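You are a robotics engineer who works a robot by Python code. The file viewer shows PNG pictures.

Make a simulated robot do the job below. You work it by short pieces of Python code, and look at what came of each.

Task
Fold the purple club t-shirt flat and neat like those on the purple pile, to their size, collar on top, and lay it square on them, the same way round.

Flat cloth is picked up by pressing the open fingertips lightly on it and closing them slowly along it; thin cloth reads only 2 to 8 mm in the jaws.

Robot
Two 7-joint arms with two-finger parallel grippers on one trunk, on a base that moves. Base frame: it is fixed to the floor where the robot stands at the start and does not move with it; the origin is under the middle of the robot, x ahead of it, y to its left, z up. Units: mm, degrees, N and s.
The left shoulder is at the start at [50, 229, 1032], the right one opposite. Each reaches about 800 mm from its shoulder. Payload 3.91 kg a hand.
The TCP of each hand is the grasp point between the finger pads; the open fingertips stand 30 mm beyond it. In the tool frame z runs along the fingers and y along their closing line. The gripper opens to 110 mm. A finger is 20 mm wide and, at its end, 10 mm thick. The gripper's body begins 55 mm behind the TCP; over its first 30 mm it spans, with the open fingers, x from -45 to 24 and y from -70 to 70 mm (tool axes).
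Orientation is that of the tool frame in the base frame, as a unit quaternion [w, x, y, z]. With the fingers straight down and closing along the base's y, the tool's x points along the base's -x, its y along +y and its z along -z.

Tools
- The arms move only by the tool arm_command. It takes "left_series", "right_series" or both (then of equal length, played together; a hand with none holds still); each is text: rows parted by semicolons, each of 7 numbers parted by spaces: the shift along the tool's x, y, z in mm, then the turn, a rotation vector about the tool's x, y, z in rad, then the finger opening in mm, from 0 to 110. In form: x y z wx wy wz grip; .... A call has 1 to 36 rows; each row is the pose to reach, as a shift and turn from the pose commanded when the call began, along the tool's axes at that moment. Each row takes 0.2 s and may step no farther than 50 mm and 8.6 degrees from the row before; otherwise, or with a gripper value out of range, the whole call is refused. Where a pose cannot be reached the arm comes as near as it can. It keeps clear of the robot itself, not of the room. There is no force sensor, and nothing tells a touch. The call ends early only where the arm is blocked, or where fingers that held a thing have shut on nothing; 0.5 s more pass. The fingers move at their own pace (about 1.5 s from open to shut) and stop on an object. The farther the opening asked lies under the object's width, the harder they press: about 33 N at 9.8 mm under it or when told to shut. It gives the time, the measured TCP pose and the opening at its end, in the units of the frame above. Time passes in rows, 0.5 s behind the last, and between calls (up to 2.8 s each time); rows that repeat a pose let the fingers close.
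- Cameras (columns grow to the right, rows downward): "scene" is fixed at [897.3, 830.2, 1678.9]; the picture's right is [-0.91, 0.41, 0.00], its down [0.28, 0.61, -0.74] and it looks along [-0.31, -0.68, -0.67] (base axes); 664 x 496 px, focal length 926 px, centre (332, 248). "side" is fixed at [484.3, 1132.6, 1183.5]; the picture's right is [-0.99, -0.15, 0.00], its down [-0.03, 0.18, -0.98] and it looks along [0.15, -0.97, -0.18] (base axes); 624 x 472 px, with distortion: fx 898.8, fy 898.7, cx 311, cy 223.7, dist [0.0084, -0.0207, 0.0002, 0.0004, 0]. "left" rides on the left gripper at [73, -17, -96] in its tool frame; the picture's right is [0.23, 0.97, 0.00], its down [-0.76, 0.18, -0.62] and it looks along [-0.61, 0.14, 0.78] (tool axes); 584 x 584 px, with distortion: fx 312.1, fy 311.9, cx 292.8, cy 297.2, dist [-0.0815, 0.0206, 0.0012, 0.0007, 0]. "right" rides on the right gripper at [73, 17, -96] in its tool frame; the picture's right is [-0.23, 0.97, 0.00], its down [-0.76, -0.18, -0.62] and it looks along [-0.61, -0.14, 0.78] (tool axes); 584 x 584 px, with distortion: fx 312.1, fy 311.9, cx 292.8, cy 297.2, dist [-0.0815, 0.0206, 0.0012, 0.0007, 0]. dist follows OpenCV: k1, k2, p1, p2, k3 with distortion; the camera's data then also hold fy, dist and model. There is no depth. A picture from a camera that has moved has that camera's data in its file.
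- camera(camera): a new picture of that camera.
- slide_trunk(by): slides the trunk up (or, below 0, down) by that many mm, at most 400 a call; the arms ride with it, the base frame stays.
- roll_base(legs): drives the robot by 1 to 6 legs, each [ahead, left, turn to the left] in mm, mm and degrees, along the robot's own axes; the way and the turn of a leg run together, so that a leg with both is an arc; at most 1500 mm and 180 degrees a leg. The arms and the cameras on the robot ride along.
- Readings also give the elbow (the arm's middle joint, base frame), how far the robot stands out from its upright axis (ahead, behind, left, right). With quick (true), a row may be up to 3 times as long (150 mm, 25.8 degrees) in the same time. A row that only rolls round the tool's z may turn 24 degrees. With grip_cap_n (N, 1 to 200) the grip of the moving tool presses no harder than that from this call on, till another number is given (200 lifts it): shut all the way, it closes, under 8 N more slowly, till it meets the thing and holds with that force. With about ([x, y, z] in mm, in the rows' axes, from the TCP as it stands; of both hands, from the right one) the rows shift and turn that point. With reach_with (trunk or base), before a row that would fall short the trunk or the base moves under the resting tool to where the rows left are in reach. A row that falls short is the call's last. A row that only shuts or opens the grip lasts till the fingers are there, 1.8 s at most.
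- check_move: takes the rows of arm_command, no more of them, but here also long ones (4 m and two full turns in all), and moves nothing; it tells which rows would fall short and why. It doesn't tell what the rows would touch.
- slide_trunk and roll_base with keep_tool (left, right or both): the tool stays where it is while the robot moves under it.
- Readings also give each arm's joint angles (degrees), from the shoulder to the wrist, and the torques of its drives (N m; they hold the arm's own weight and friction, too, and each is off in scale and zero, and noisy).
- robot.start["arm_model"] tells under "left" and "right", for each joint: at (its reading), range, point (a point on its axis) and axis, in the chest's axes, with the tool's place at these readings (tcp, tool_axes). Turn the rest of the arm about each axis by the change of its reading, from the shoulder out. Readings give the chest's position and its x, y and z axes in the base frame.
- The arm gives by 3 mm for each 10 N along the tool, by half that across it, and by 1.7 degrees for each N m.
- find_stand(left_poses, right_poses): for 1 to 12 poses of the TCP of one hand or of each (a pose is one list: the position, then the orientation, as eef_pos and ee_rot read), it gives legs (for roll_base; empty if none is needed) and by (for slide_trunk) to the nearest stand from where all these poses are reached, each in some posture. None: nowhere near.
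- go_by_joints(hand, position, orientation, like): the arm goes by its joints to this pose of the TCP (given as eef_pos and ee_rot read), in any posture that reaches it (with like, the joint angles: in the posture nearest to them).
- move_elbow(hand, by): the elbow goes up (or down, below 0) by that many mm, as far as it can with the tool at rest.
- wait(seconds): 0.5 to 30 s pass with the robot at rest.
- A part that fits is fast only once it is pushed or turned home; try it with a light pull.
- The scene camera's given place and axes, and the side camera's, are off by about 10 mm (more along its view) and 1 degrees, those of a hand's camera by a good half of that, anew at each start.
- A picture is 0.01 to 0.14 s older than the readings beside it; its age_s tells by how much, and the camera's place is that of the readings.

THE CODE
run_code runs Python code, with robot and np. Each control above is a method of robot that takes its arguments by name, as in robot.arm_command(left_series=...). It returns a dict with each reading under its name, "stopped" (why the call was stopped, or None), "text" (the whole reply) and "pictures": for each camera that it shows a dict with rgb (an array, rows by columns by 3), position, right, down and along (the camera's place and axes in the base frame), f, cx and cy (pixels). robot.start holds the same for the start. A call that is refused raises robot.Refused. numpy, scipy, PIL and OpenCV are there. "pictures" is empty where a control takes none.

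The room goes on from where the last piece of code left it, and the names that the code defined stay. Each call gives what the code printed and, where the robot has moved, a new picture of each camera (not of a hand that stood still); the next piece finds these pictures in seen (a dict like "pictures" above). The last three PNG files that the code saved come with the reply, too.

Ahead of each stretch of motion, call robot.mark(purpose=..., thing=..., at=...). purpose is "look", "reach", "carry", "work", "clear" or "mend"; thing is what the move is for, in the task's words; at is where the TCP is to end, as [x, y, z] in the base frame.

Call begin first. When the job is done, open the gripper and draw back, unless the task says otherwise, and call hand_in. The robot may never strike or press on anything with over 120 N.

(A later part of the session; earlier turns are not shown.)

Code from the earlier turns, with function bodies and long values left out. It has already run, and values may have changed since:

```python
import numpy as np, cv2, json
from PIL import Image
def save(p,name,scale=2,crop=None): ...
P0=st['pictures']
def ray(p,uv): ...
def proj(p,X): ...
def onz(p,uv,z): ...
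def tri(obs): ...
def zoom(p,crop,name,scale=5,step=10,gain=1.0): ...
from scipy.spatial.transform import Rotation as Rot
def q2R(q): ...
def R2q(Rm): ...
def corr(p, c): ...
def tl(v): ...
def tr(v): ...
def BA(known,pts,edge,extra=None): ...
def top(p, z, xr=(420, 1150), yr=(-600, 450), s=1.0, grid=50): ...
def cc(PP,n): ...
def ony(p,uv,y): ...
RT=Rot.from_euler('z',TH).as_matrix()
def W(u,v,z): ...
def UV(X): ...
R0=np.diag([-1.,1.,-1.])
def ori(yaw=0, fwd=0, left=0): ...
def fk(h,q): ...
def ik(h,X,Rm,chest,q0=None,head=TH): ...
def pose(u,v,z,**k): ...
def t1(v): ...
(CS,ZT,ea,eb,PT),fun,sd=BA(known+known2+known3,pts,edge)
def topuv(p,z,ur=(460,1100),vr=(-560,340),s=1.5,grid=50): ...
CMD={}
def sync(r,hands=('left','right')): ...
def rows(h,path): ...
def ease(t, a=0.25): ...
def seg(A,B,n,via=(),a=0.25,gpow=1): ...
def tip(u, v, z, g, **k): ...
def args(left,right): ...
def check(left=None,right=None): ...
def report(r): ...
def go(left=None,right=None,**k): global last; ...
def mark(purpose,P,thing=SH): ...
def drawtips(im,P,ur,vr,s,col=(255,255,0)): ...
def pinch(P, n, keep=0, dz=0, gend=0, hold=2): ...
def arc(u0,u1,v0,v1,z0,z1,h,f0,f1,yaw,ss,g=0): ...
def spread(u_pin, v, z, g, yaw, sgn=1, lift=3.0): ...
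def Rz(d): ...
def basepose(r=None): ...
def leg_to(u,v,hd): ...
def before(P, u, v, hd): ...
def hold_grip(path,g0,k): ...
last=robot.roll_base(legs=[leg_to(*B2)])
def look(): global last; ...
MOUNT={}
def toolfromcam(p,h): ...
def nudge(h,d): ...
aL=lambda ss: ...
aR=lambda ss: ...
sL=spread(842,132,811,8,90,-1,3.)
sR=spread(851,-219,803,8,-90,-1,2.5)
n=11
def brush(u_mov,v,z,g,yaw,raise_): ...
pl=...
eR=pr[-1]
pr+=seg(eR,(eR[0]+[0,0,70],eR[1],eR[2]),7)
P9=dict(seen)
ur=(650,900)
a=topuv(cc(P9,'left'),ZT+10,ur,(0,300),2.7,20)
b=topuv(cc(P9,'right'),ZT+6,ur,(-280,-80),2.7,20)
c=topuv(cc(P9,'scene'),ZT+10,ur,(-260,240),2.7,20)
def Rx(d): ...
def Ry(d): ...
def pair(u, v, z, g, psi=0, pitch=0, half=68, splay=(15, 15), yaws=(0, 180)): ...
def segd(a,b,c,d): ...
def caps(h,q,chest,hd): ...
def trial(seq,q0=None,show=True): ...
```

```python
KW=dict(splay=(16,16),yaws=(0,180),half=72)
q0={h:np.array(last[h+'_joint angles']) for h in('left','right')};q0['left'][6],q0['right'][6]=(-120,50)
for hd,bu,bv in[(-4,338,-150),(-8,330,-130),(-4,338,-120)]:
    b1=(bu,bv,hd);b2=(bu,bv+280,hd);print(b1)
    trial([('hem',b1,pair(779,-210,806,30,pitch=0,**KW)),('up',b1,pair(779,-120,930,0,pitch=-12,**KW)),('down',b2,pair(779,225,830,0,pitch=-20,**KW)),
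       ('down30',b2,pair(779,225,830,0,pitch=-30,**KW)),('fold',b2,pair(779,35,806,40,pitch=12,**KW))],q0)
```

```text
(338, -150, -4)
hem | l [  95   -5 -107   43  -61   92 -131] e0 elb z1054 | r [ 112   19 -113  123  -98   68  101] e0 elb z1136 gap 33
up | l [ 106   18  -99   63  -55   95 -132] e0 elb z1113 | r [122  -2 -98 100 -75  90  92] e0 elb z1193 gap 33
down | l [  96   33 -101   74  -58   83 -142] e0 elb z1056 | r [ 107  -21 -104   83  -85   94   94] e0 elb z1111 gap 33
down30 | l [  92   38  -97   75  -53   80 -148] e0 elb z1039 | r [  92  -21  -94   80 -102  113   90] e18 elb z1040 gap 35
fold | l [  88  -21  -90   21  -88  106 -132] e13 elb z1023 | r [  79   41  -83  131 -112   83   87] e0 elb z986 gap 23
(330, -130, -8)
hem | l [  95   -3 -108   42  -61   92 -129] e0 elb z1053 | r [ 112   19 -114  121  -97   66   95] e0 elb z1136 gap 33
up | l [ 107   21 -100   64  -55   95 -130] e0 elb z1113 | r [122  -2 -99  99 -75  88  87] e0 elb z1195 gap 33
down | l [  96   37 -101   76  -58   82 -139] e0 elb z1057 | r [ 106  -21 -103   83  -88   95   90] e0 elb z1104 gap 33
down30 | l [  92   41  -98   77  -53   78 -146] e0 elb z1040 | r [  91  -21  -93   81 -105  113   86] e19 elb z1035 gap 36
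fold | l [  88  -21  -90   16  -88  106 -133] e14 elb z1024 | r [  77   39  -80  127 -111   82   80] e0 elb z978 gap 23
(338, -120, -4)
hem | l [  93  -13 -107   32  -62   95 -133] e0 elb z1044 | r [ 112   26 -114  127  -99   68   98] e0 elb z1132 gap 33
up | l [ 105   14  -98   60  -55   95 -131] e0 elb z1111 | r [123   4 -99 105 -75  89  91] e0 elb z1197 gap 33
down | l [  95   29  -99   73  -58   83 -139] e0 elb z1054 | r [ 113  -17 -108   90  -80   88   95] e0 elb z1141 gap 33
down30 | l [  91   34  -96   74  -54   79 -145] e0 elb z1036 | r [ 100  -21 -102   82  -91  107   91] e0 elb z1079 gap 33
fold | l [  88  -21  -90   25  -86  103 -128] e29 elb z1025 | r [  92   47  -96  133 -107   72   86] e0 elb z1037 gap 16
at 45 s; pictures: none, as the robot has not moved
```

```python
B3=(338,-130,-4)
preL,preR=pair(779,-209,ZT+42,38,**KW)
mark('reach',preL)
last=robot.roll_base(legs=[leg_to(*B3)],keep_tool='right');sync(last);report(last)
def gaps(pl,pr,base=None):
    b,h=basepose();b=UV(b);base=base or (b[0],b[1],h-4.5)
    trial([(str(i),base,(pl[i],pr[i])) for i in range(0,len(pl),2)]+[('end',base,(pl[-1],pr[-1]))])
def seg2(A,B,n,via=(),a=.25,nrot=None,ngrip=None):
    p=seg(A,B,n,via,a);nrot=nrot or n;ngrip=ngrip or nrot
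    r=seg(A,B,nrot,(),.15);g=seg(A,B,ngrip,(),0)
    return [(p[i][0],r[min(i,nrot-1)][1],g[min(i,ngrip-1)][2]) for i in range(n)]
pl=seg2(CMD['left'],preL,16,via=[W(860,0,930),W(859,-209,915)],nrot=14,ngrip=10)
pr=seg2(CMD['right'],preR,13,via=[W(700,-209,915)],nrot=13,ngrip=10);pr+=[pr[-1]]*3
gaps(pl,pr);c=check(pl,pr)
```

```text
stopped: None t 47.7
left tip uvz [739.6  57.5 877.7] err [0. 0. 0.] ang 0.0 w 109.8 q [ 123.7   54.1 -116.1  121.8  -75.5   80.5  -23.7] tq [9.47, -2.49, 5.61, -1.94, -0.35, -0.18, 0.05] elbow [ 589.2  322.7 1134.1]
right tip uvz [ 815.3 -219.   874.6] err [0. 0. 0.] ang 0.0 w 64.3 q [ 114.3   16.9 -113.1   84.7  -63.1   79.2  -34. ] tq [20.4, -0.5, 5.71, -3.06, -0.1, -0.02, 0.0] elbow [ 644.4 -453.9 1149. ]
chest [ 338.4 -130.4 1031.8]
0 | l [ 123   54 -116  121  -75   80  -26] e0 elb z1134 | r [ 115   17 -113   86  -63   78  -31] e0 elb z1151 gap 114
2 | l [ 120   49 -113  112  -71   81  -42] e0 elb z1133 | r [ 119   21 -115   96  -64   73  -12] e0 elb z1167 gap 93
4 | l [ 114   38 -109   98  -67   82  -60] e0 elb z1132 | r [ 124   23 -117  107  -66   66   12] e0 elb z1186 gap 54
6 | l [ 109   26 -105   84  -64   85  -77] e0 elb z1122 | r [ 128   23 -120  116  -69   60   35] e0 elb z1205 gap 28
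8 | l [ 105   13 -103   68  -63   90  -93] e0 elb z1107 | r [ 132   21 -123  122  -74   55   59] e0 elb z1220 gap 24
10 | l [ 101    2 -101   53  -63   94 -111] e0 elb z1088 | r [ 134   17 -126  125  -79   52   83] e0 elb z1231 gap 31
12 | l [  98   -8 -101   39  -63   98 -128] e0 elb z1070 | r [ 134   15 -127  125  -81   51   94] e0 elb z1235 gap 34
14 | l [  97   -9 -102   37  -64   98 -130] e0 elb z1063 | r [ 134   15 -127  125  -81   51   94] e0 elb z1235 gap 33
end | l [  97   -9 -102   37  -64   98 -130] e0 elb z1062 | r [ 134   15 -127  125  -81   51   94] e0 elb z1235 gap 33
left 16 rows, max step 32.5 mm 7.7 deg
right 16 rows, max step 19.2 mm 8.3 deg
every row is in reach
at 48 s; pictures: scene, left, side
```

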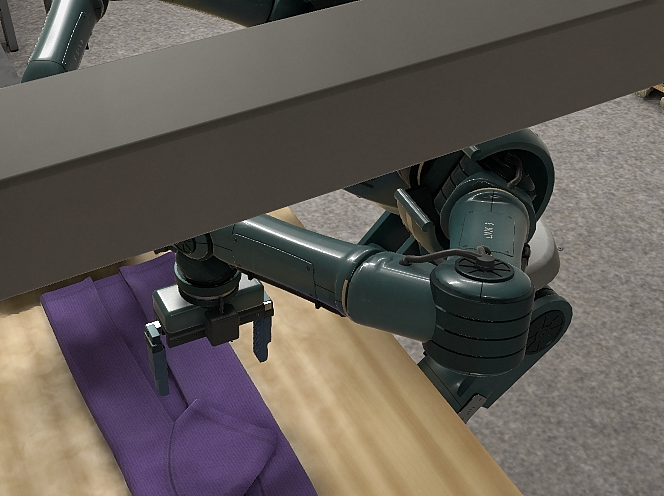

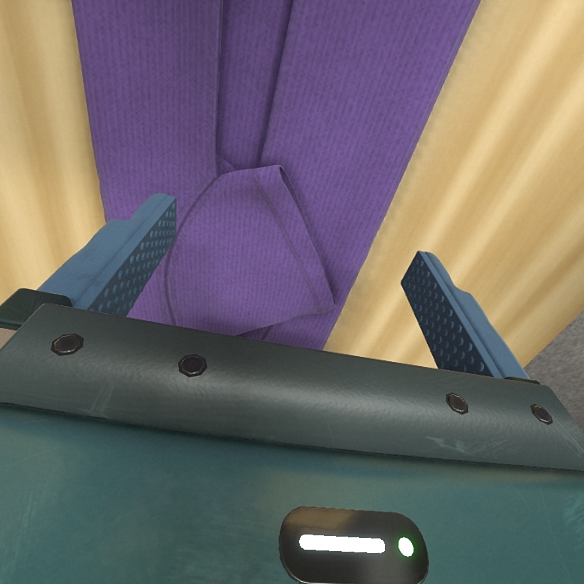

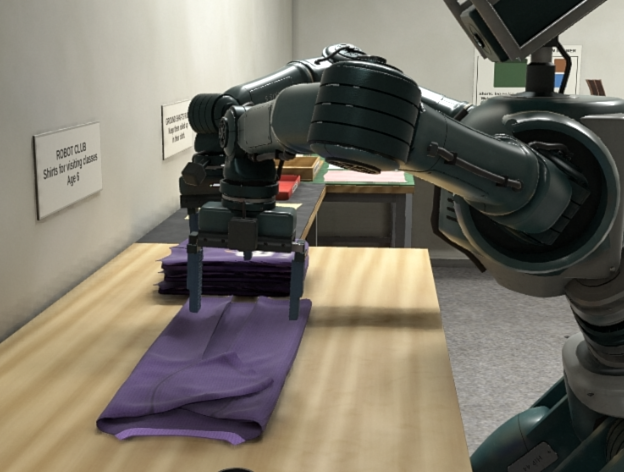

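```python
pl=seg2(CMD['left'],preL,17,via=[W(880,50,930),W(866,-209,915)],nrot=14,ngrip=10)
pr=seg2(CMD['right'],preR,13,via=[W(690,-209,915)],nrot=13,ngrip=10);pr+=[pr[-1]]*4
gaps(pl,pr);c=check(pl,pr)
if 'every row' in c['text']:
    go(pl,pr)
```

```text
0 | l [ 123   54 -116  121  -75   81  -26] e0 elb z1133 | r [ 115   17 -113   86  -63   78  -31] e0 elb z1151 gap 116
2 | l [ 120   51 -114  112  -72   81  -44] e0 elb z1130 | r [ 119   21 -115   97  -64   72  -12] e0 elb z1167 gap 104
4 | l [ 115   42 -110   98  -68   83  -64] e0 elb z1129 | r [ 124   23 -117  108  -66   66   13] e0 elb z1188 gap 82
6 | l [ 110   30 -107   85  -65   86  -80] e0 elb z1122 | r [ 128   23 -120  117  -69   60   36] e0 elb z1206 gap 63
8 | l [ 106   18 -104   70  -63   90  -96] e0 elb z1109 | r [ 132   21 -123  122  -74   55   60] e0 elb z1221 gap 51
10 | l [ 102    5 -102   55  -62   94 -112] e0 elb z1092 | r [ 134   17 -126  125  -79   52   83] e0 elb z1231 gap 45
12 | l [  99   -6 -101   40  -63   99 -128] e0 elb z1074 | r [ 134   15 -127  125  -81   51   94] e0 elb z1235 gap 39
14 | l [  97   -9 -102   36  -63   99 -131] e0 elb z1065 | r [ 134   15 -127  125  -81   51   94] e0 elb z1235 gap 34
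16 | l [  97   -9 -102   37  -63   98 -130] e0 elb z1063 | r [ 134   15 -127  125  -81   51   94] e0 elb z1235 gap 33
end | l [  97   -9 -102   37  -63   98 -130] e0 elb z1063 | r [ 134   15 -127  125  -81   51   94] e0 elb z1235 gap 33
left 17 rows, max step 31.7 mm 7.7 deg
right 17 rows, max step 20.5 mm 8.3 deg
every row is in reach
left 17 rows, max step 31.7 mm 7.7 deg
right 17 rows, max step 20.5 mm 8.3 deg
stopped: None t 51.4
left tip uvz [ 851.1 -209.1  844.1] err [0.1 0.  0.1] ang 0.2 w 38.4 q [  96.4   -9.1 -101.2   36.7  -64.3   98.3 -130.3] tq [16.02, 0.96, 3.66, -1.49, -0.1, -0.03, 0.05] elbow [ 700.8    5.  1062.1]
right tip uvz [ 707.2 -209.   843.8] err [ 0.2  0.  -0.1] ang 0.2 w 37.2 q [ 135.3   14.5 -128.1  125.4  -80.3   49.4   93.7] tq [14.25, 1.53, 3.83, -3.55, -0.27, -0.04, -0.04] elbow [ 590.4 -440.8 1239.2]
chest [ 338.4 -130.5 1031.8]
at 51 s; pictures: scene, right, left, side
```

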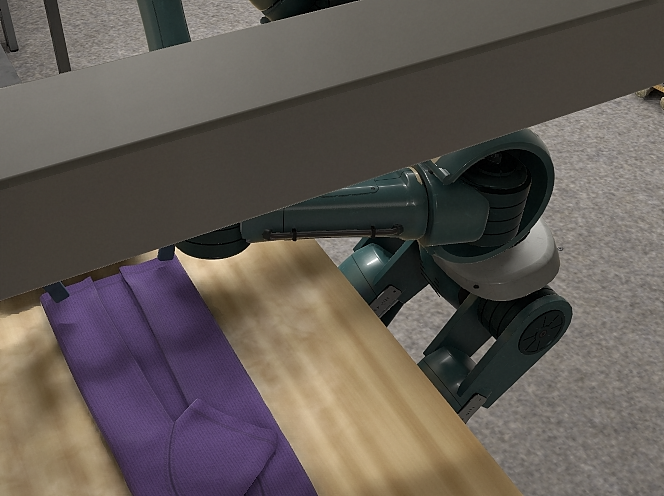

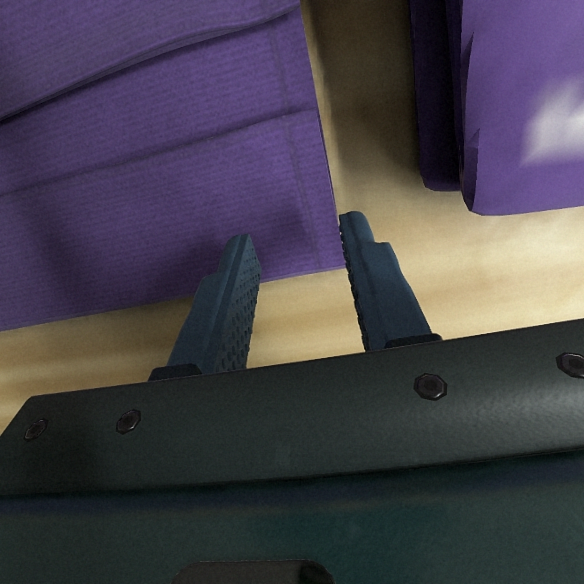

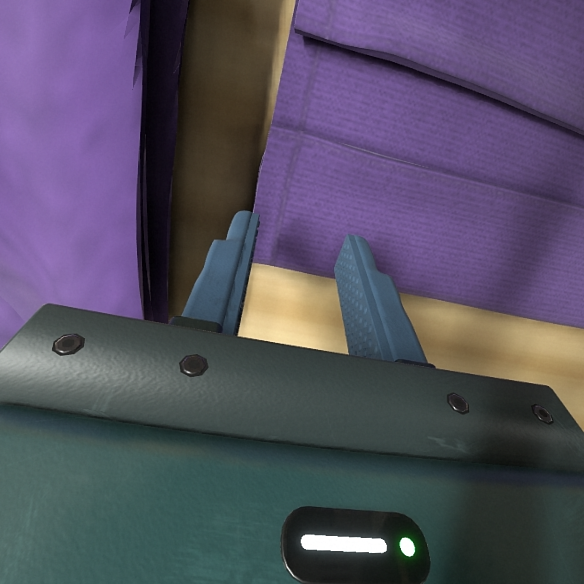

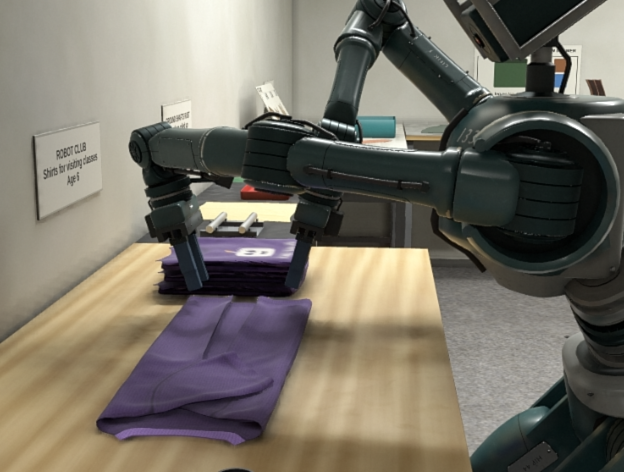

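```python
P10=dict(seen)
ur=(660,900);vr=(-300,-130)
a=drawtips(topuv(cc(P10,'left'),ZT+9,ur,vr,4,20),CMD['left'],ur,vr,4)
b=drawtips(topuv(cc(P10,'right'),ZT+6,ur,vr,4,20),CMD['right'],ur,vr,4)
Image.fromarray(np.hstack([a,b])).save('t1.png')
zoom(P10['side'],(110,110,360,320),'z1.png',5,gain=1.6)
```

```text
at 51 s; pictures: t1.png, z1.png
```

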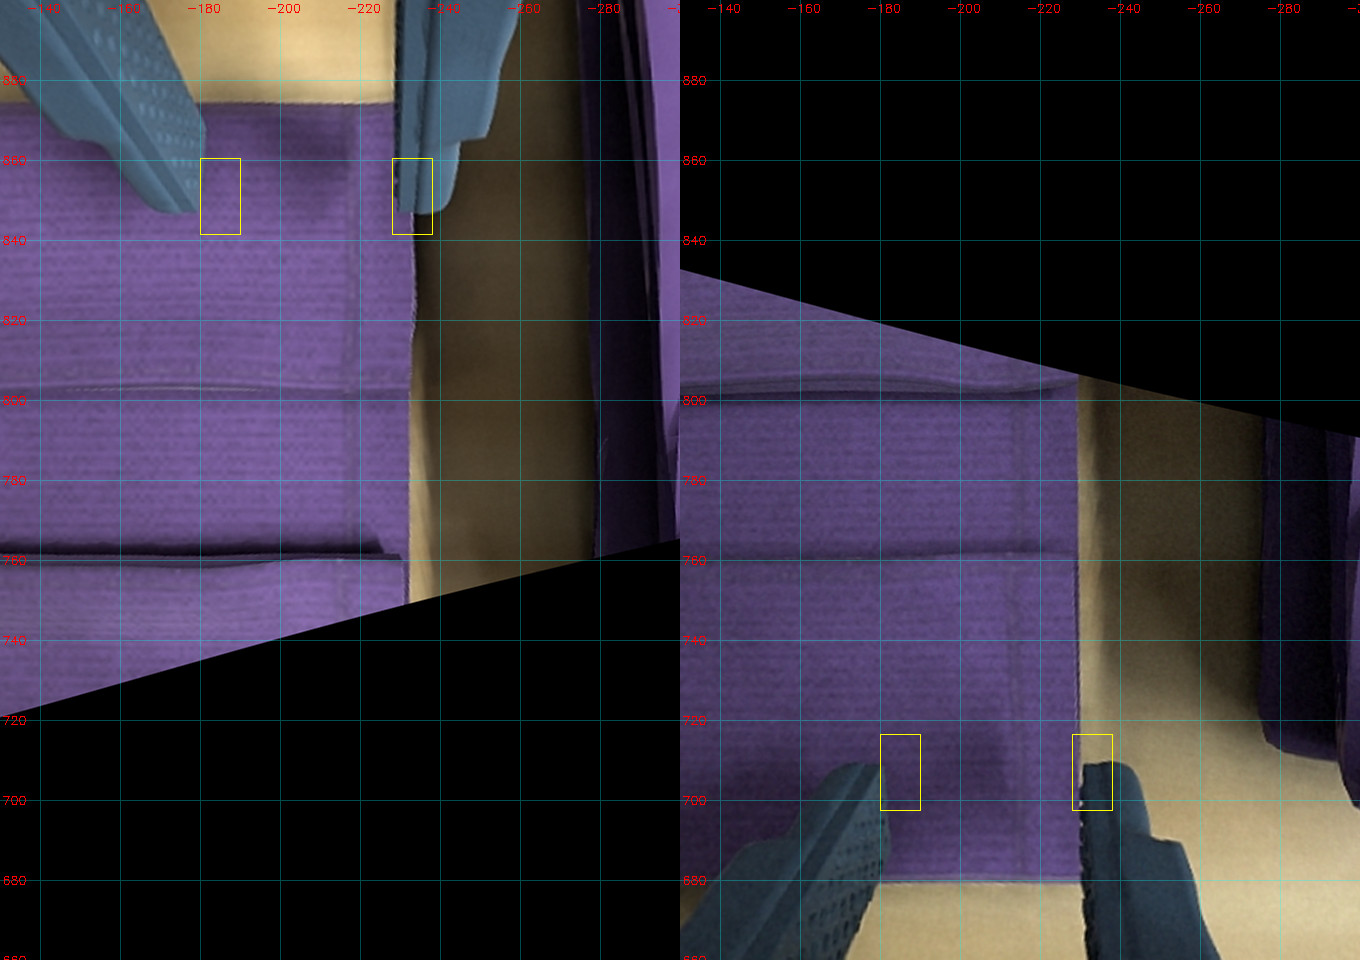

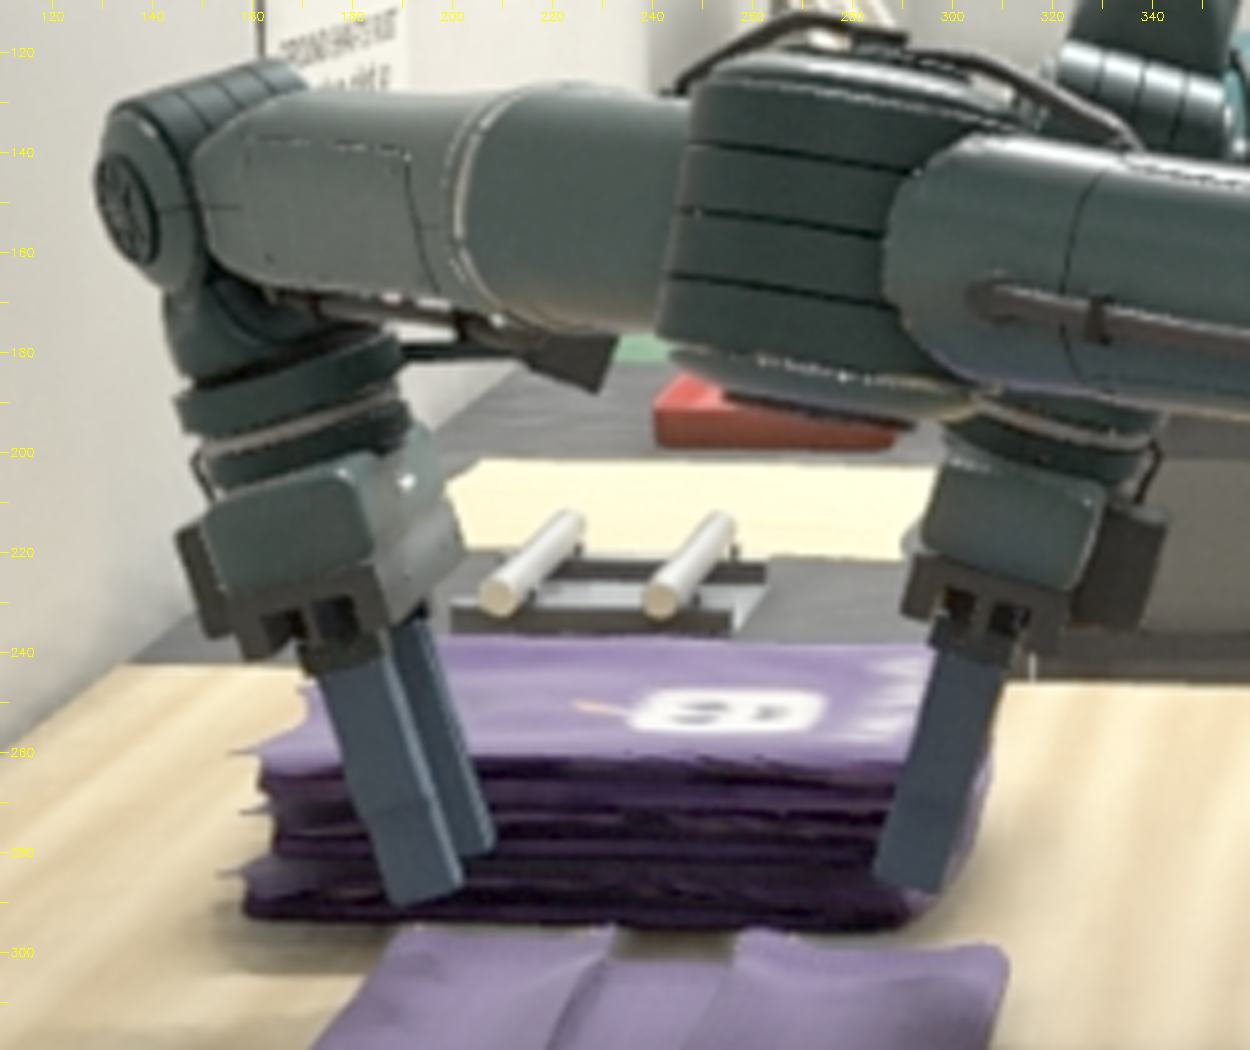

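```python
gL=pair(779,-208,810.5,38,**KW)[0];gR=pair(777.5,-204.5,803.5,38,**KW)[1]
mark('reach',gL)
go(seg(CMD['left'],gL,5,a=.4),seg(CMD['right'],gR,5,a=.4))
```

```text
left 5 rows, max step 11.2 mm 0.0 deg
right 5 rows, max step 13.6 mm 0.0 deg
stopped: None t 52.9
left tip uvz [ 851.2 -208.8  813.3] err [ 0.1 -0.7  2.9] ang 0.3 w 38.4 q [  93.4   -9.  -102.1   37.   -65.7   95.4 -130.7] tq [13.48, 0.96, 2.72, -1.05, -0.38, -0.29, 0.03] elbow [ 701.5    5.9 1046. ]
right tip uvz [ 705.3 -204.7  806.3] err [-0.2 -0.2  2.8] ang 0.1 w 37.2 q [ 130.9   10.4 -131.3  125.4  -88.6   46.   101.4] tq [11.73, -0.14, 3.17, -1.01, -0.18, -0.5, 0.08] elbow [ 609.8 -420.3 1223.9]
chest [ 337.6 -130.3 1032.1]
at 53 s; pictures: scene, right, left, side
```

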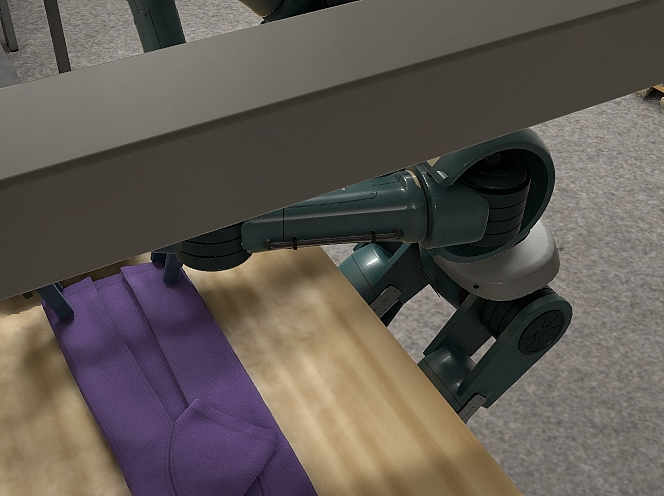

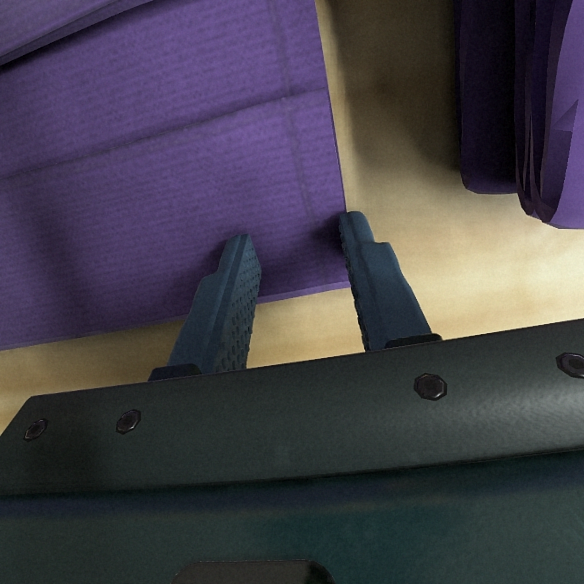

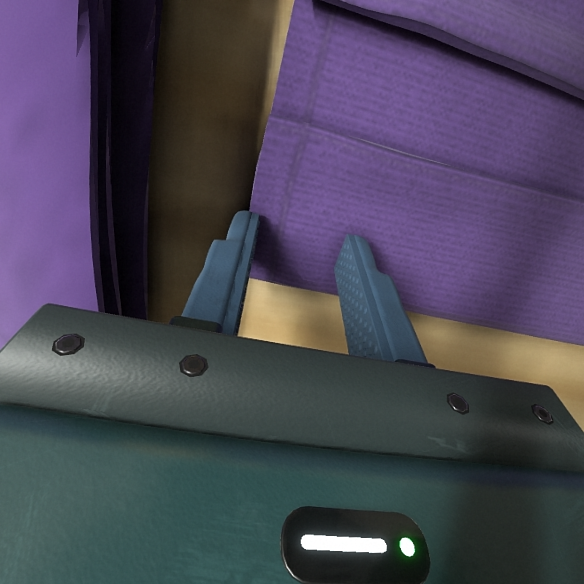

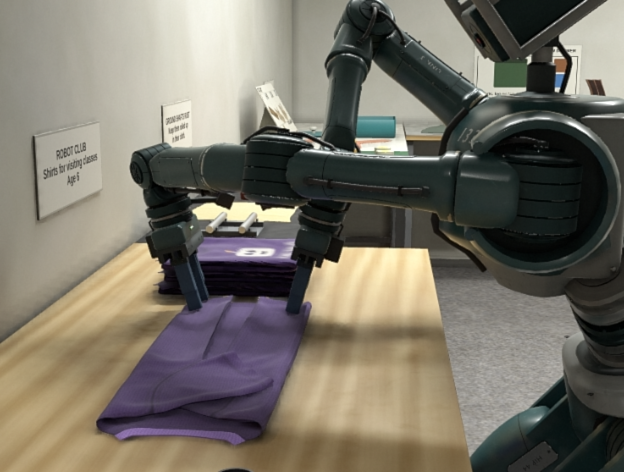

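```python
def pinch(P,n,keep=0,dz=0,gend=0,hold=1,thick=5):
    X,Rm,g=P;out=[]
    for i in range(1,n+1):
        gi=g+(gend-g)*i/n
        out.append((X+keep*Rm[:,1]*(g-max(gi,thick))/2+np.array([0,0,dz]),Rm,gi))
    return out+[out[-1]]*hold
pl=pinch(CMD['left'],8,keep=1,thick=8);pr=pinch(CMD['right'],8,keep=-1,thick=8)
mark('reach',pl[-1])
go(pl,pr)
```

```text
left 9 rows, max step 2.4 mm 0.0 deg
right 9 rows, max step 2.4 mm 0.0 deg
stopped: None t 55.4
left tip uvz [ 851.  -192.9  813.1] err [-0.1  0.3  2.7] ang 0.5 w 2.9 q [  93.9   -4.9 -101.9   42.8  -65.9   94.4 -129.5] tq [13.37, 0.55, 2.87, -1.14, -0.38, -0.11, 0.05] elbow [ 707.4   27.7 1048.1]
right tip uvz [ 705.5 -189.5  806.1] err [-0.1  0.1  2.6] ang 0.4 w 6.9 q [ 130.2    7.9 -129.6  123.7  -87.6   46.9  102.5] tq [11.42, 0.4, 2.87, -0.91, -0.18, -0.63, 0.07] elbow [ 613.8 -406.5 1221.9]
chest [ 337.7 -130.3 1031.9]
at 55 s; pictures: scene, right, left, side
```

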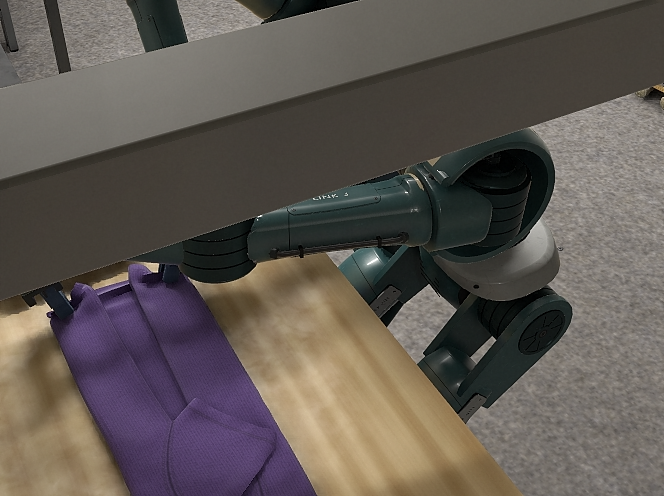

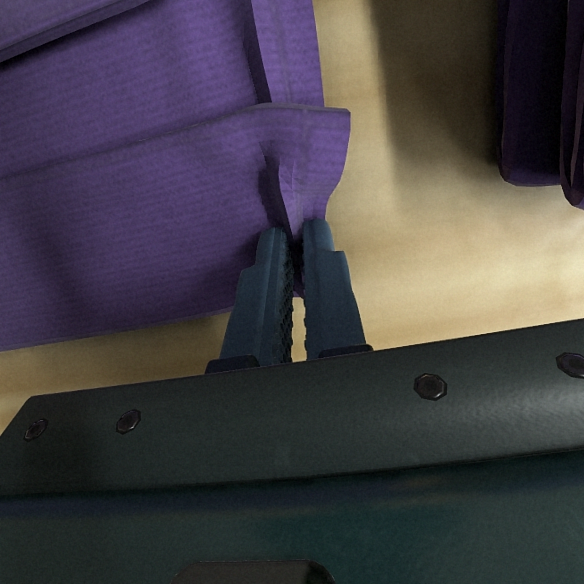

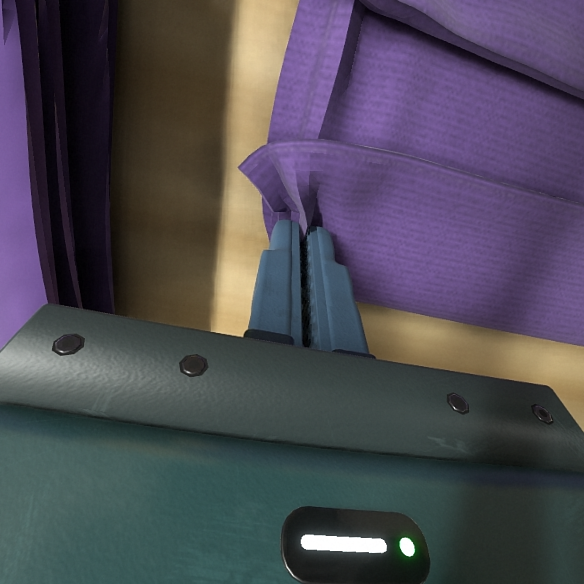

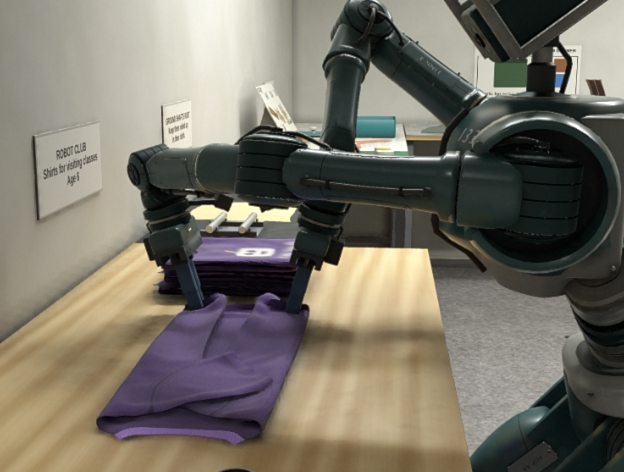

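```python
def hem(v,z,g=0,pitch=0,dz=(4,-3)):
    return pair(779,v-1.7,z+dz[0],g,pitch=pitch,**KW)[0],pair(777.5,v+1.8,z+dz[1],g,pitch=pitch,**KW)[1]
uL,uR=hem(-125,ZT+118,pitch=-10)
pl=seg(CMD['left'],uL,9,via=[CMD['left'][0]+W(0,8,65)],a=.3);pr=seg(CMD['right'],uR,9,via=[CMD['right'][0]+W(0,8,65)],a=.3)
c=check(pl,pr)
if 'every row' in c['text']:
    mark('work',hem(213,ZT+28,pitch=-20)[0]);go(pl,pr)
```

```text
left 9 rows, max step 22.2 mm 1.6 deg
right 9 rows, max step 22.2 mm 1.6 deg
every row is in reach
left 9 rows, max step 22.2 mm 1.6 deg
right 9 rows, max step 22.2 mm 1.6 deg
stopped: None t 57.5
left tip uvz [ 850.7 -126.4  924.5] err [-0.2  0.3  0.5] ang 0.2 w 2.7 q [ 103.8   13.5  -95.5   59.6  -58.5   97.5 -129.2] tq [16.03, 0.7, 5.47, -1.6, 0.09, -0.04, -0.01] elbow [ 705.1  126.1 1103.1]
right tip uvz [ 705.8 -123.1  917.1] err [0.4 0.1 0.1] ang 0.3 w 6.3 q [ 138.    -1.5 -113.5  106.   -62.2   69.5   87.1] tq [13.11, 4.27, 3.68, -4.64, -0.33, 0.01, -0.07] elbow [ 586.3 -351.2 1256. ]
chest [ 338.4 -130.4 1031.5]
at 58 s; pictures: scene, right, left, side
```

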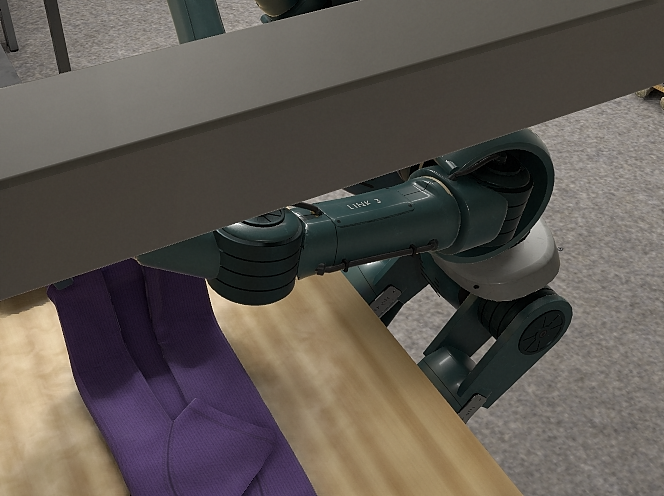

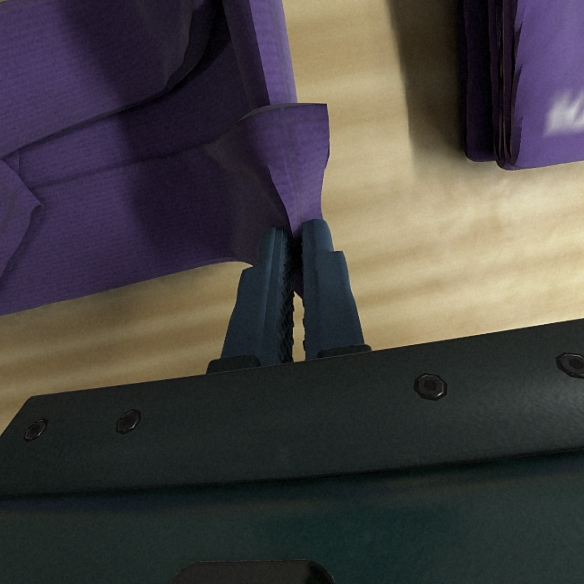

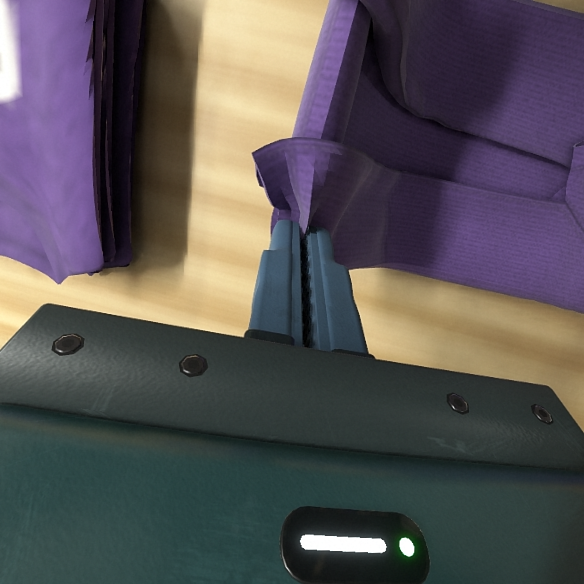

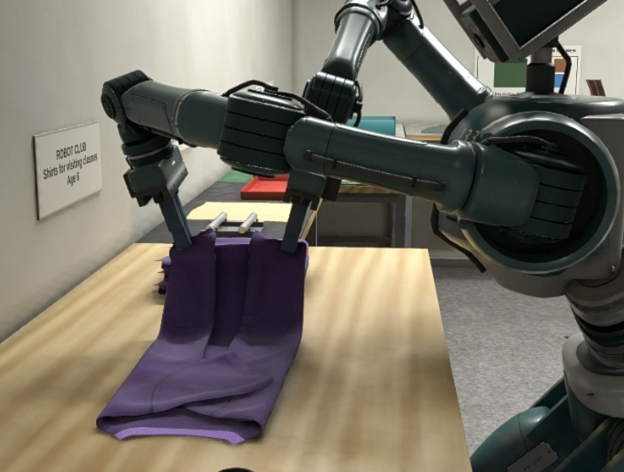

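```python
def roll(u,v,hd,**k):
    global last
    b0,h0=basepose();L=leg_to(u,v,hd);print('leg',L)
    last=robot.roll_base(legs=[L],**k)
    if k.get('keep_tool')!='both':
        # commanded poses ride along with the base
        Rm=Rz(hd+4.5-h0)
        for h in('left','right'):
            if k.get('keep_tool')!=h: CMD[h]=(W(u,v,0)+Rm@(CMD[h][0]-b0),Rm@CMD[h][1],CMD[h][2])
    report(last);print(last['robot x, y, heading'],W(u,v,0),hd+4.5)
print(last['robot x, y, heading'],basepose())
roll(338,145,-4)
```

```text
[349.8, -103.9, 0.7] (array([ 347.6, -103.4,    0. ]), np.float64(0.48127322857653604))
leg [-19.7, 274.7, 0.02]
stopped: stopped in leg 1: the robot was blocked (the scanner: something stands in the base's way); the commanded pose is now the measured one t 64.5
left tip uvz [851.3  94.2 924.2] err [  0.8 -54.7   0.2] ang 0.3 w 2.7 q [ 103.8   13.4  -95.5   59.4  -58.5   97.5 -129.2] tq [16.09, 1.11, 5.37, -1.38, 0.0, -0.13, 0.06] elbow [ 705.4  346.7 1103. ]
right tip uvz [706.2  97.7 916.9] err [  1.1 -54.6  -0.1] ang 0.3 w 6.3 q [ 138.    -1.5 -113.5  106.   -62.2   69.5   87.1] tq [13.7, 4.48, 3.64, -4.8, -0.37, 0.1, -0.01] elbow [ 586.6 -129.5 1256. ]
chest [ 338.8   90.2 1031.4]
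[330.5, 115.8, 0.5] [325.6 171.1   0. ] 0.5
at 65 s; pictures: scene, right, left, side
```

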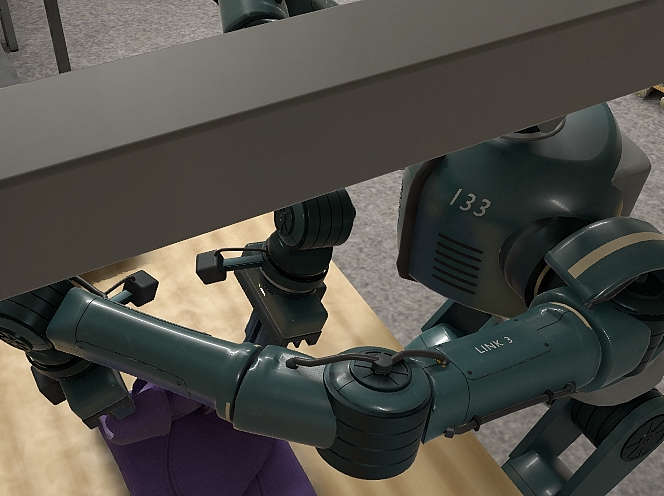

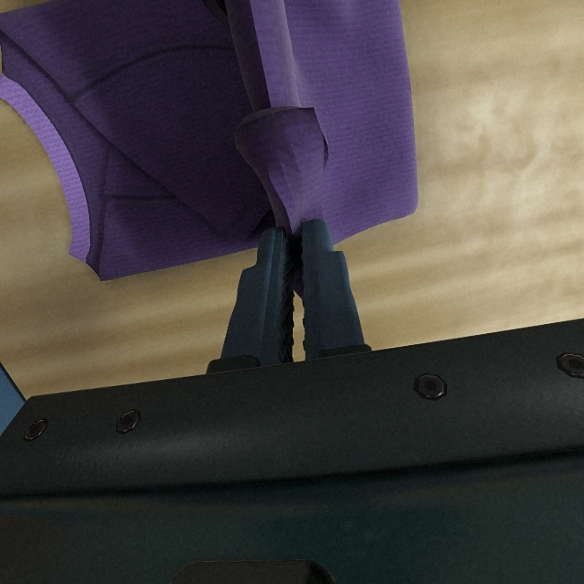

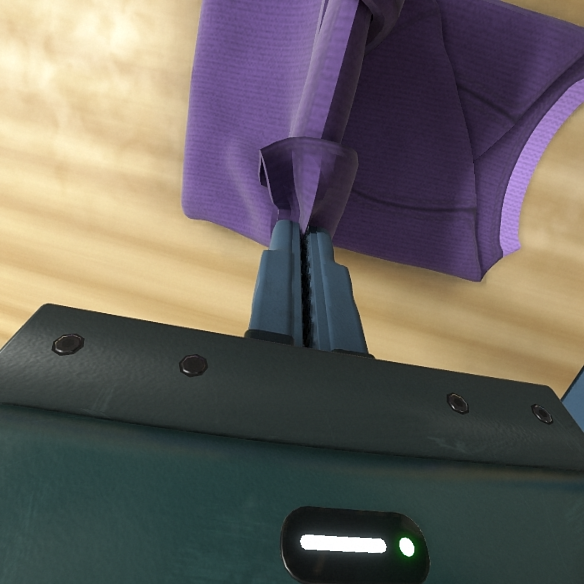

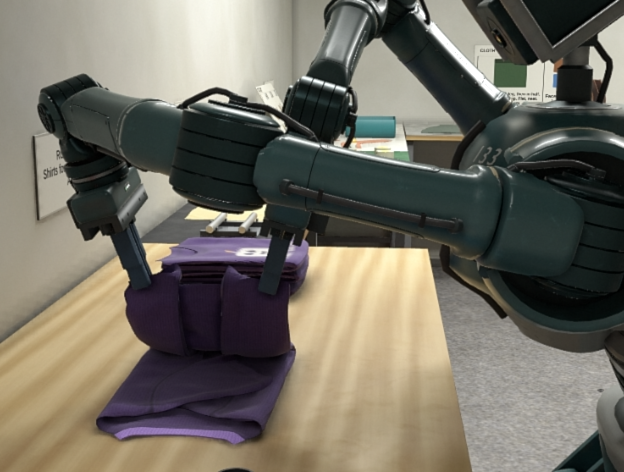

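```python
P11=dict(seen);sync(last)
for h in('left','right'): CMD[h]=(CMD[h][0],CMD[h][1],0.)
ur=(660,900);vr=(-60,300)
a=topuv(cc(P11,'left'),ZT+5,ur,vr,3,20);b=topuv(cc(P11,'right'),ZT+2,ur,vr,3,20)
Image.fromarray(np.vstack([a,b])).save('t1.png')
zoom(P11['side'],(80,240,320,460),'z1.png',5,gain=1.5)
for p in(-6,-12,-18):
    eL,eR=hem(214,ZT+28,pitch=p)
    c=check(seg(CMD['left'],eL,9,via=[W(860,190,950)]),seg(CMD['right'],eR,9,via=[W(697,193,943)]))
print([UV(onz(cc(P0,'left'),uv,0)) for uv in[(329,120),(345,122)]],UV(onz(cc(P0,'right'),(183,170),0)),UV(onz(cc(P0,'right'),(458,80),0)))
```

```text
left 9 rows, max step 23.4 mm 0.6 deg
right 9 rows, max step 23.4 mm 0.6 deg
every row is in reach
left 9 rows, max step 23.8 mm 0.3 deg
right 9 rows, max step 23.8 mm 0.3 deg
every row is in reach
left 9 rows, max step 24.3 mm 1.2 deg
right 9 rows, max step 24.3 mm 1.2 deg
every row is in reach
[array([515.2, 347.1,   0. ]), array([512.2, 400.2,   0. ])] [ 528.2 -623.     0. ] [525.8 359.    0. ]
at 65 s; pictures: scene, side, t1.png, z1.png
```

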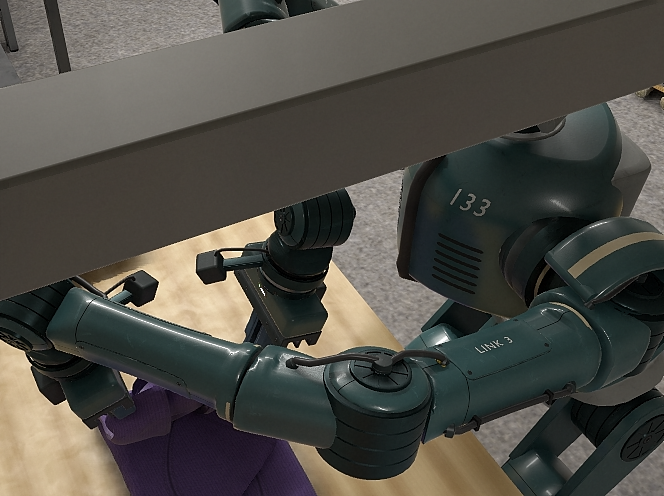

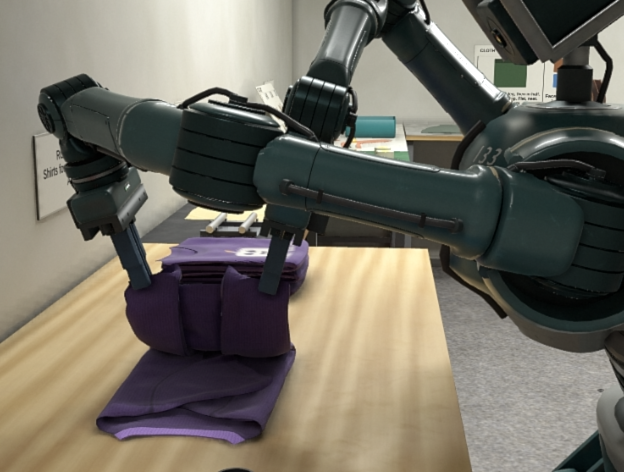

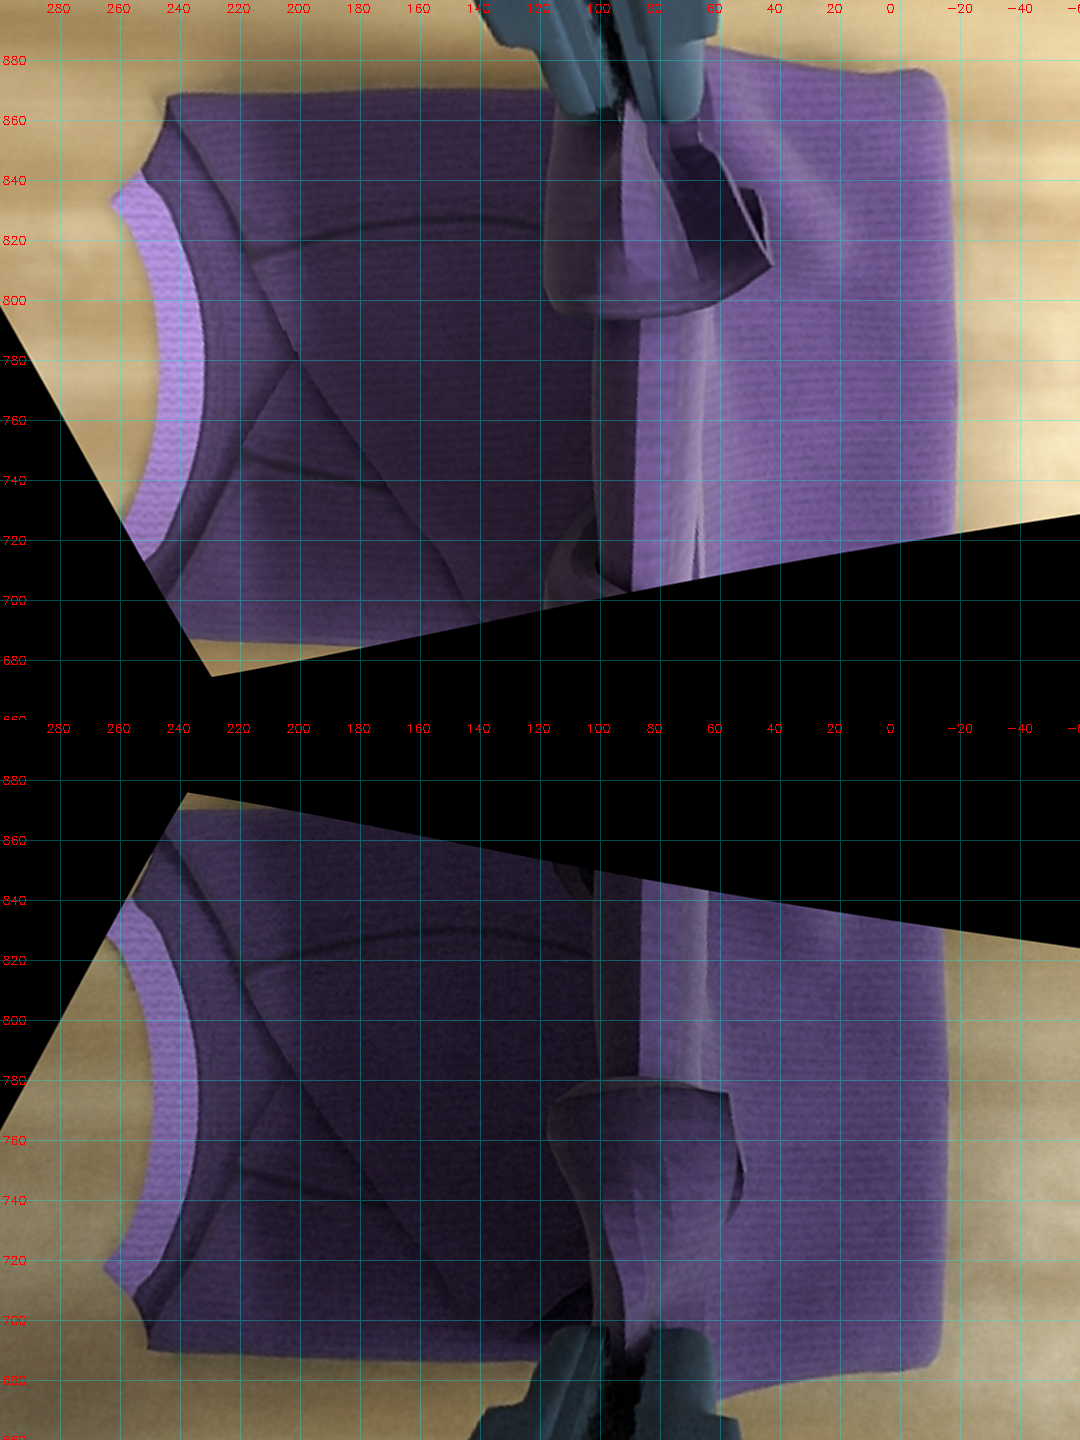

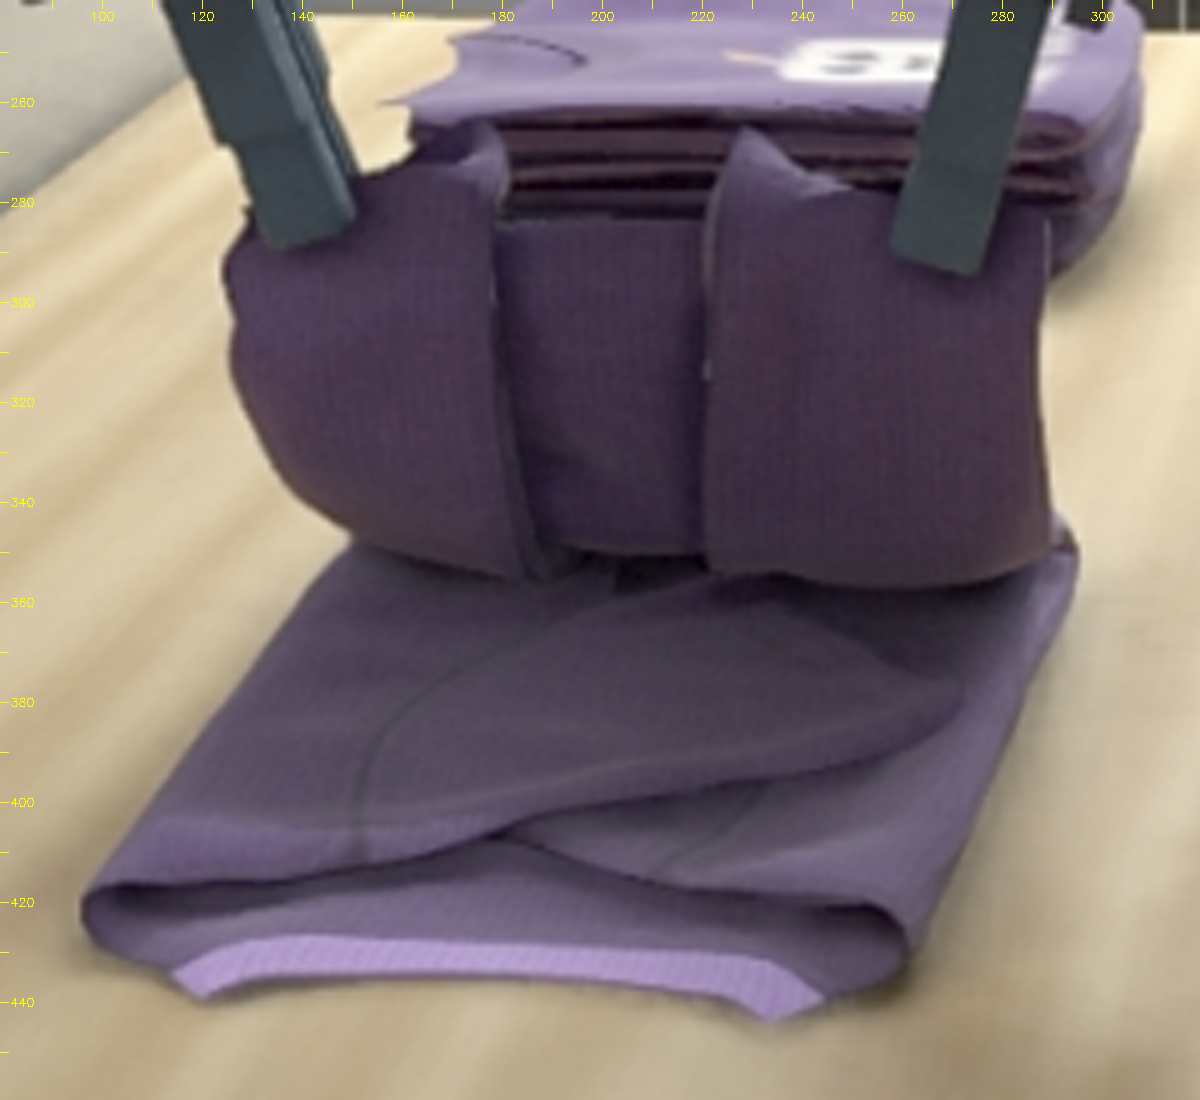

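```python
eL,eR=hem(212,ZT+24,pitch=-18)
pl=seg(CMD['left'],eL,11,via=[W(860,205,940)],a=.3);pr=seg(CMD['right'],eR,11,via=[W(697,208,933)],a=.3)
mark('work',eL);go(pl,pr)
P12=dict(seen)
a=topuv(cc(P12,'left'),ZT+5,ur,vr,3,20);b=topuv(cc(P12,'right'),ZT+2,ur,vr,3,20)
Image.fromarray(np.vstack([a,b])).save('t1.png')
zoom(P12['side'],(80,300,320,460),'z1.png',5,gain=1.5)
```

```text
left 11 rows, max step 22.7 mm 1.1 deg
right 11 rows, max step 22.7 mm 1.1 deg
stopped: None t 67.8
left tip uvz [850.9 210.3 830.4] err [0.1 0.  0.4] ang 0.4 w 2.5 q [  93.9   35.9  -96.8   74.5  -61.5   87.2 -141.6] tq [14.75, 0.8, 5.95, -0.27, -0.06, -0.18, 0.09] elbow [ 677.3  462.5 1048. ]
right tip uvz [706.1 213.6 823.6] err [ 0.5 -0.2  0.6] ang 0.3 w 6.3 q [ 95.9 -23.4 -96.   77.4 -97.4 102.2  93.1] tq [16.59, 1.62, 5.33, -0.02, -0.27, 0.19, 0.04] elbow [ 657.6  -19.7 1058.1]
chest [ 338.5   90.2 1032.2]
at 68 s; pictures: scene, right, left, side, t1.png, z1.png
```

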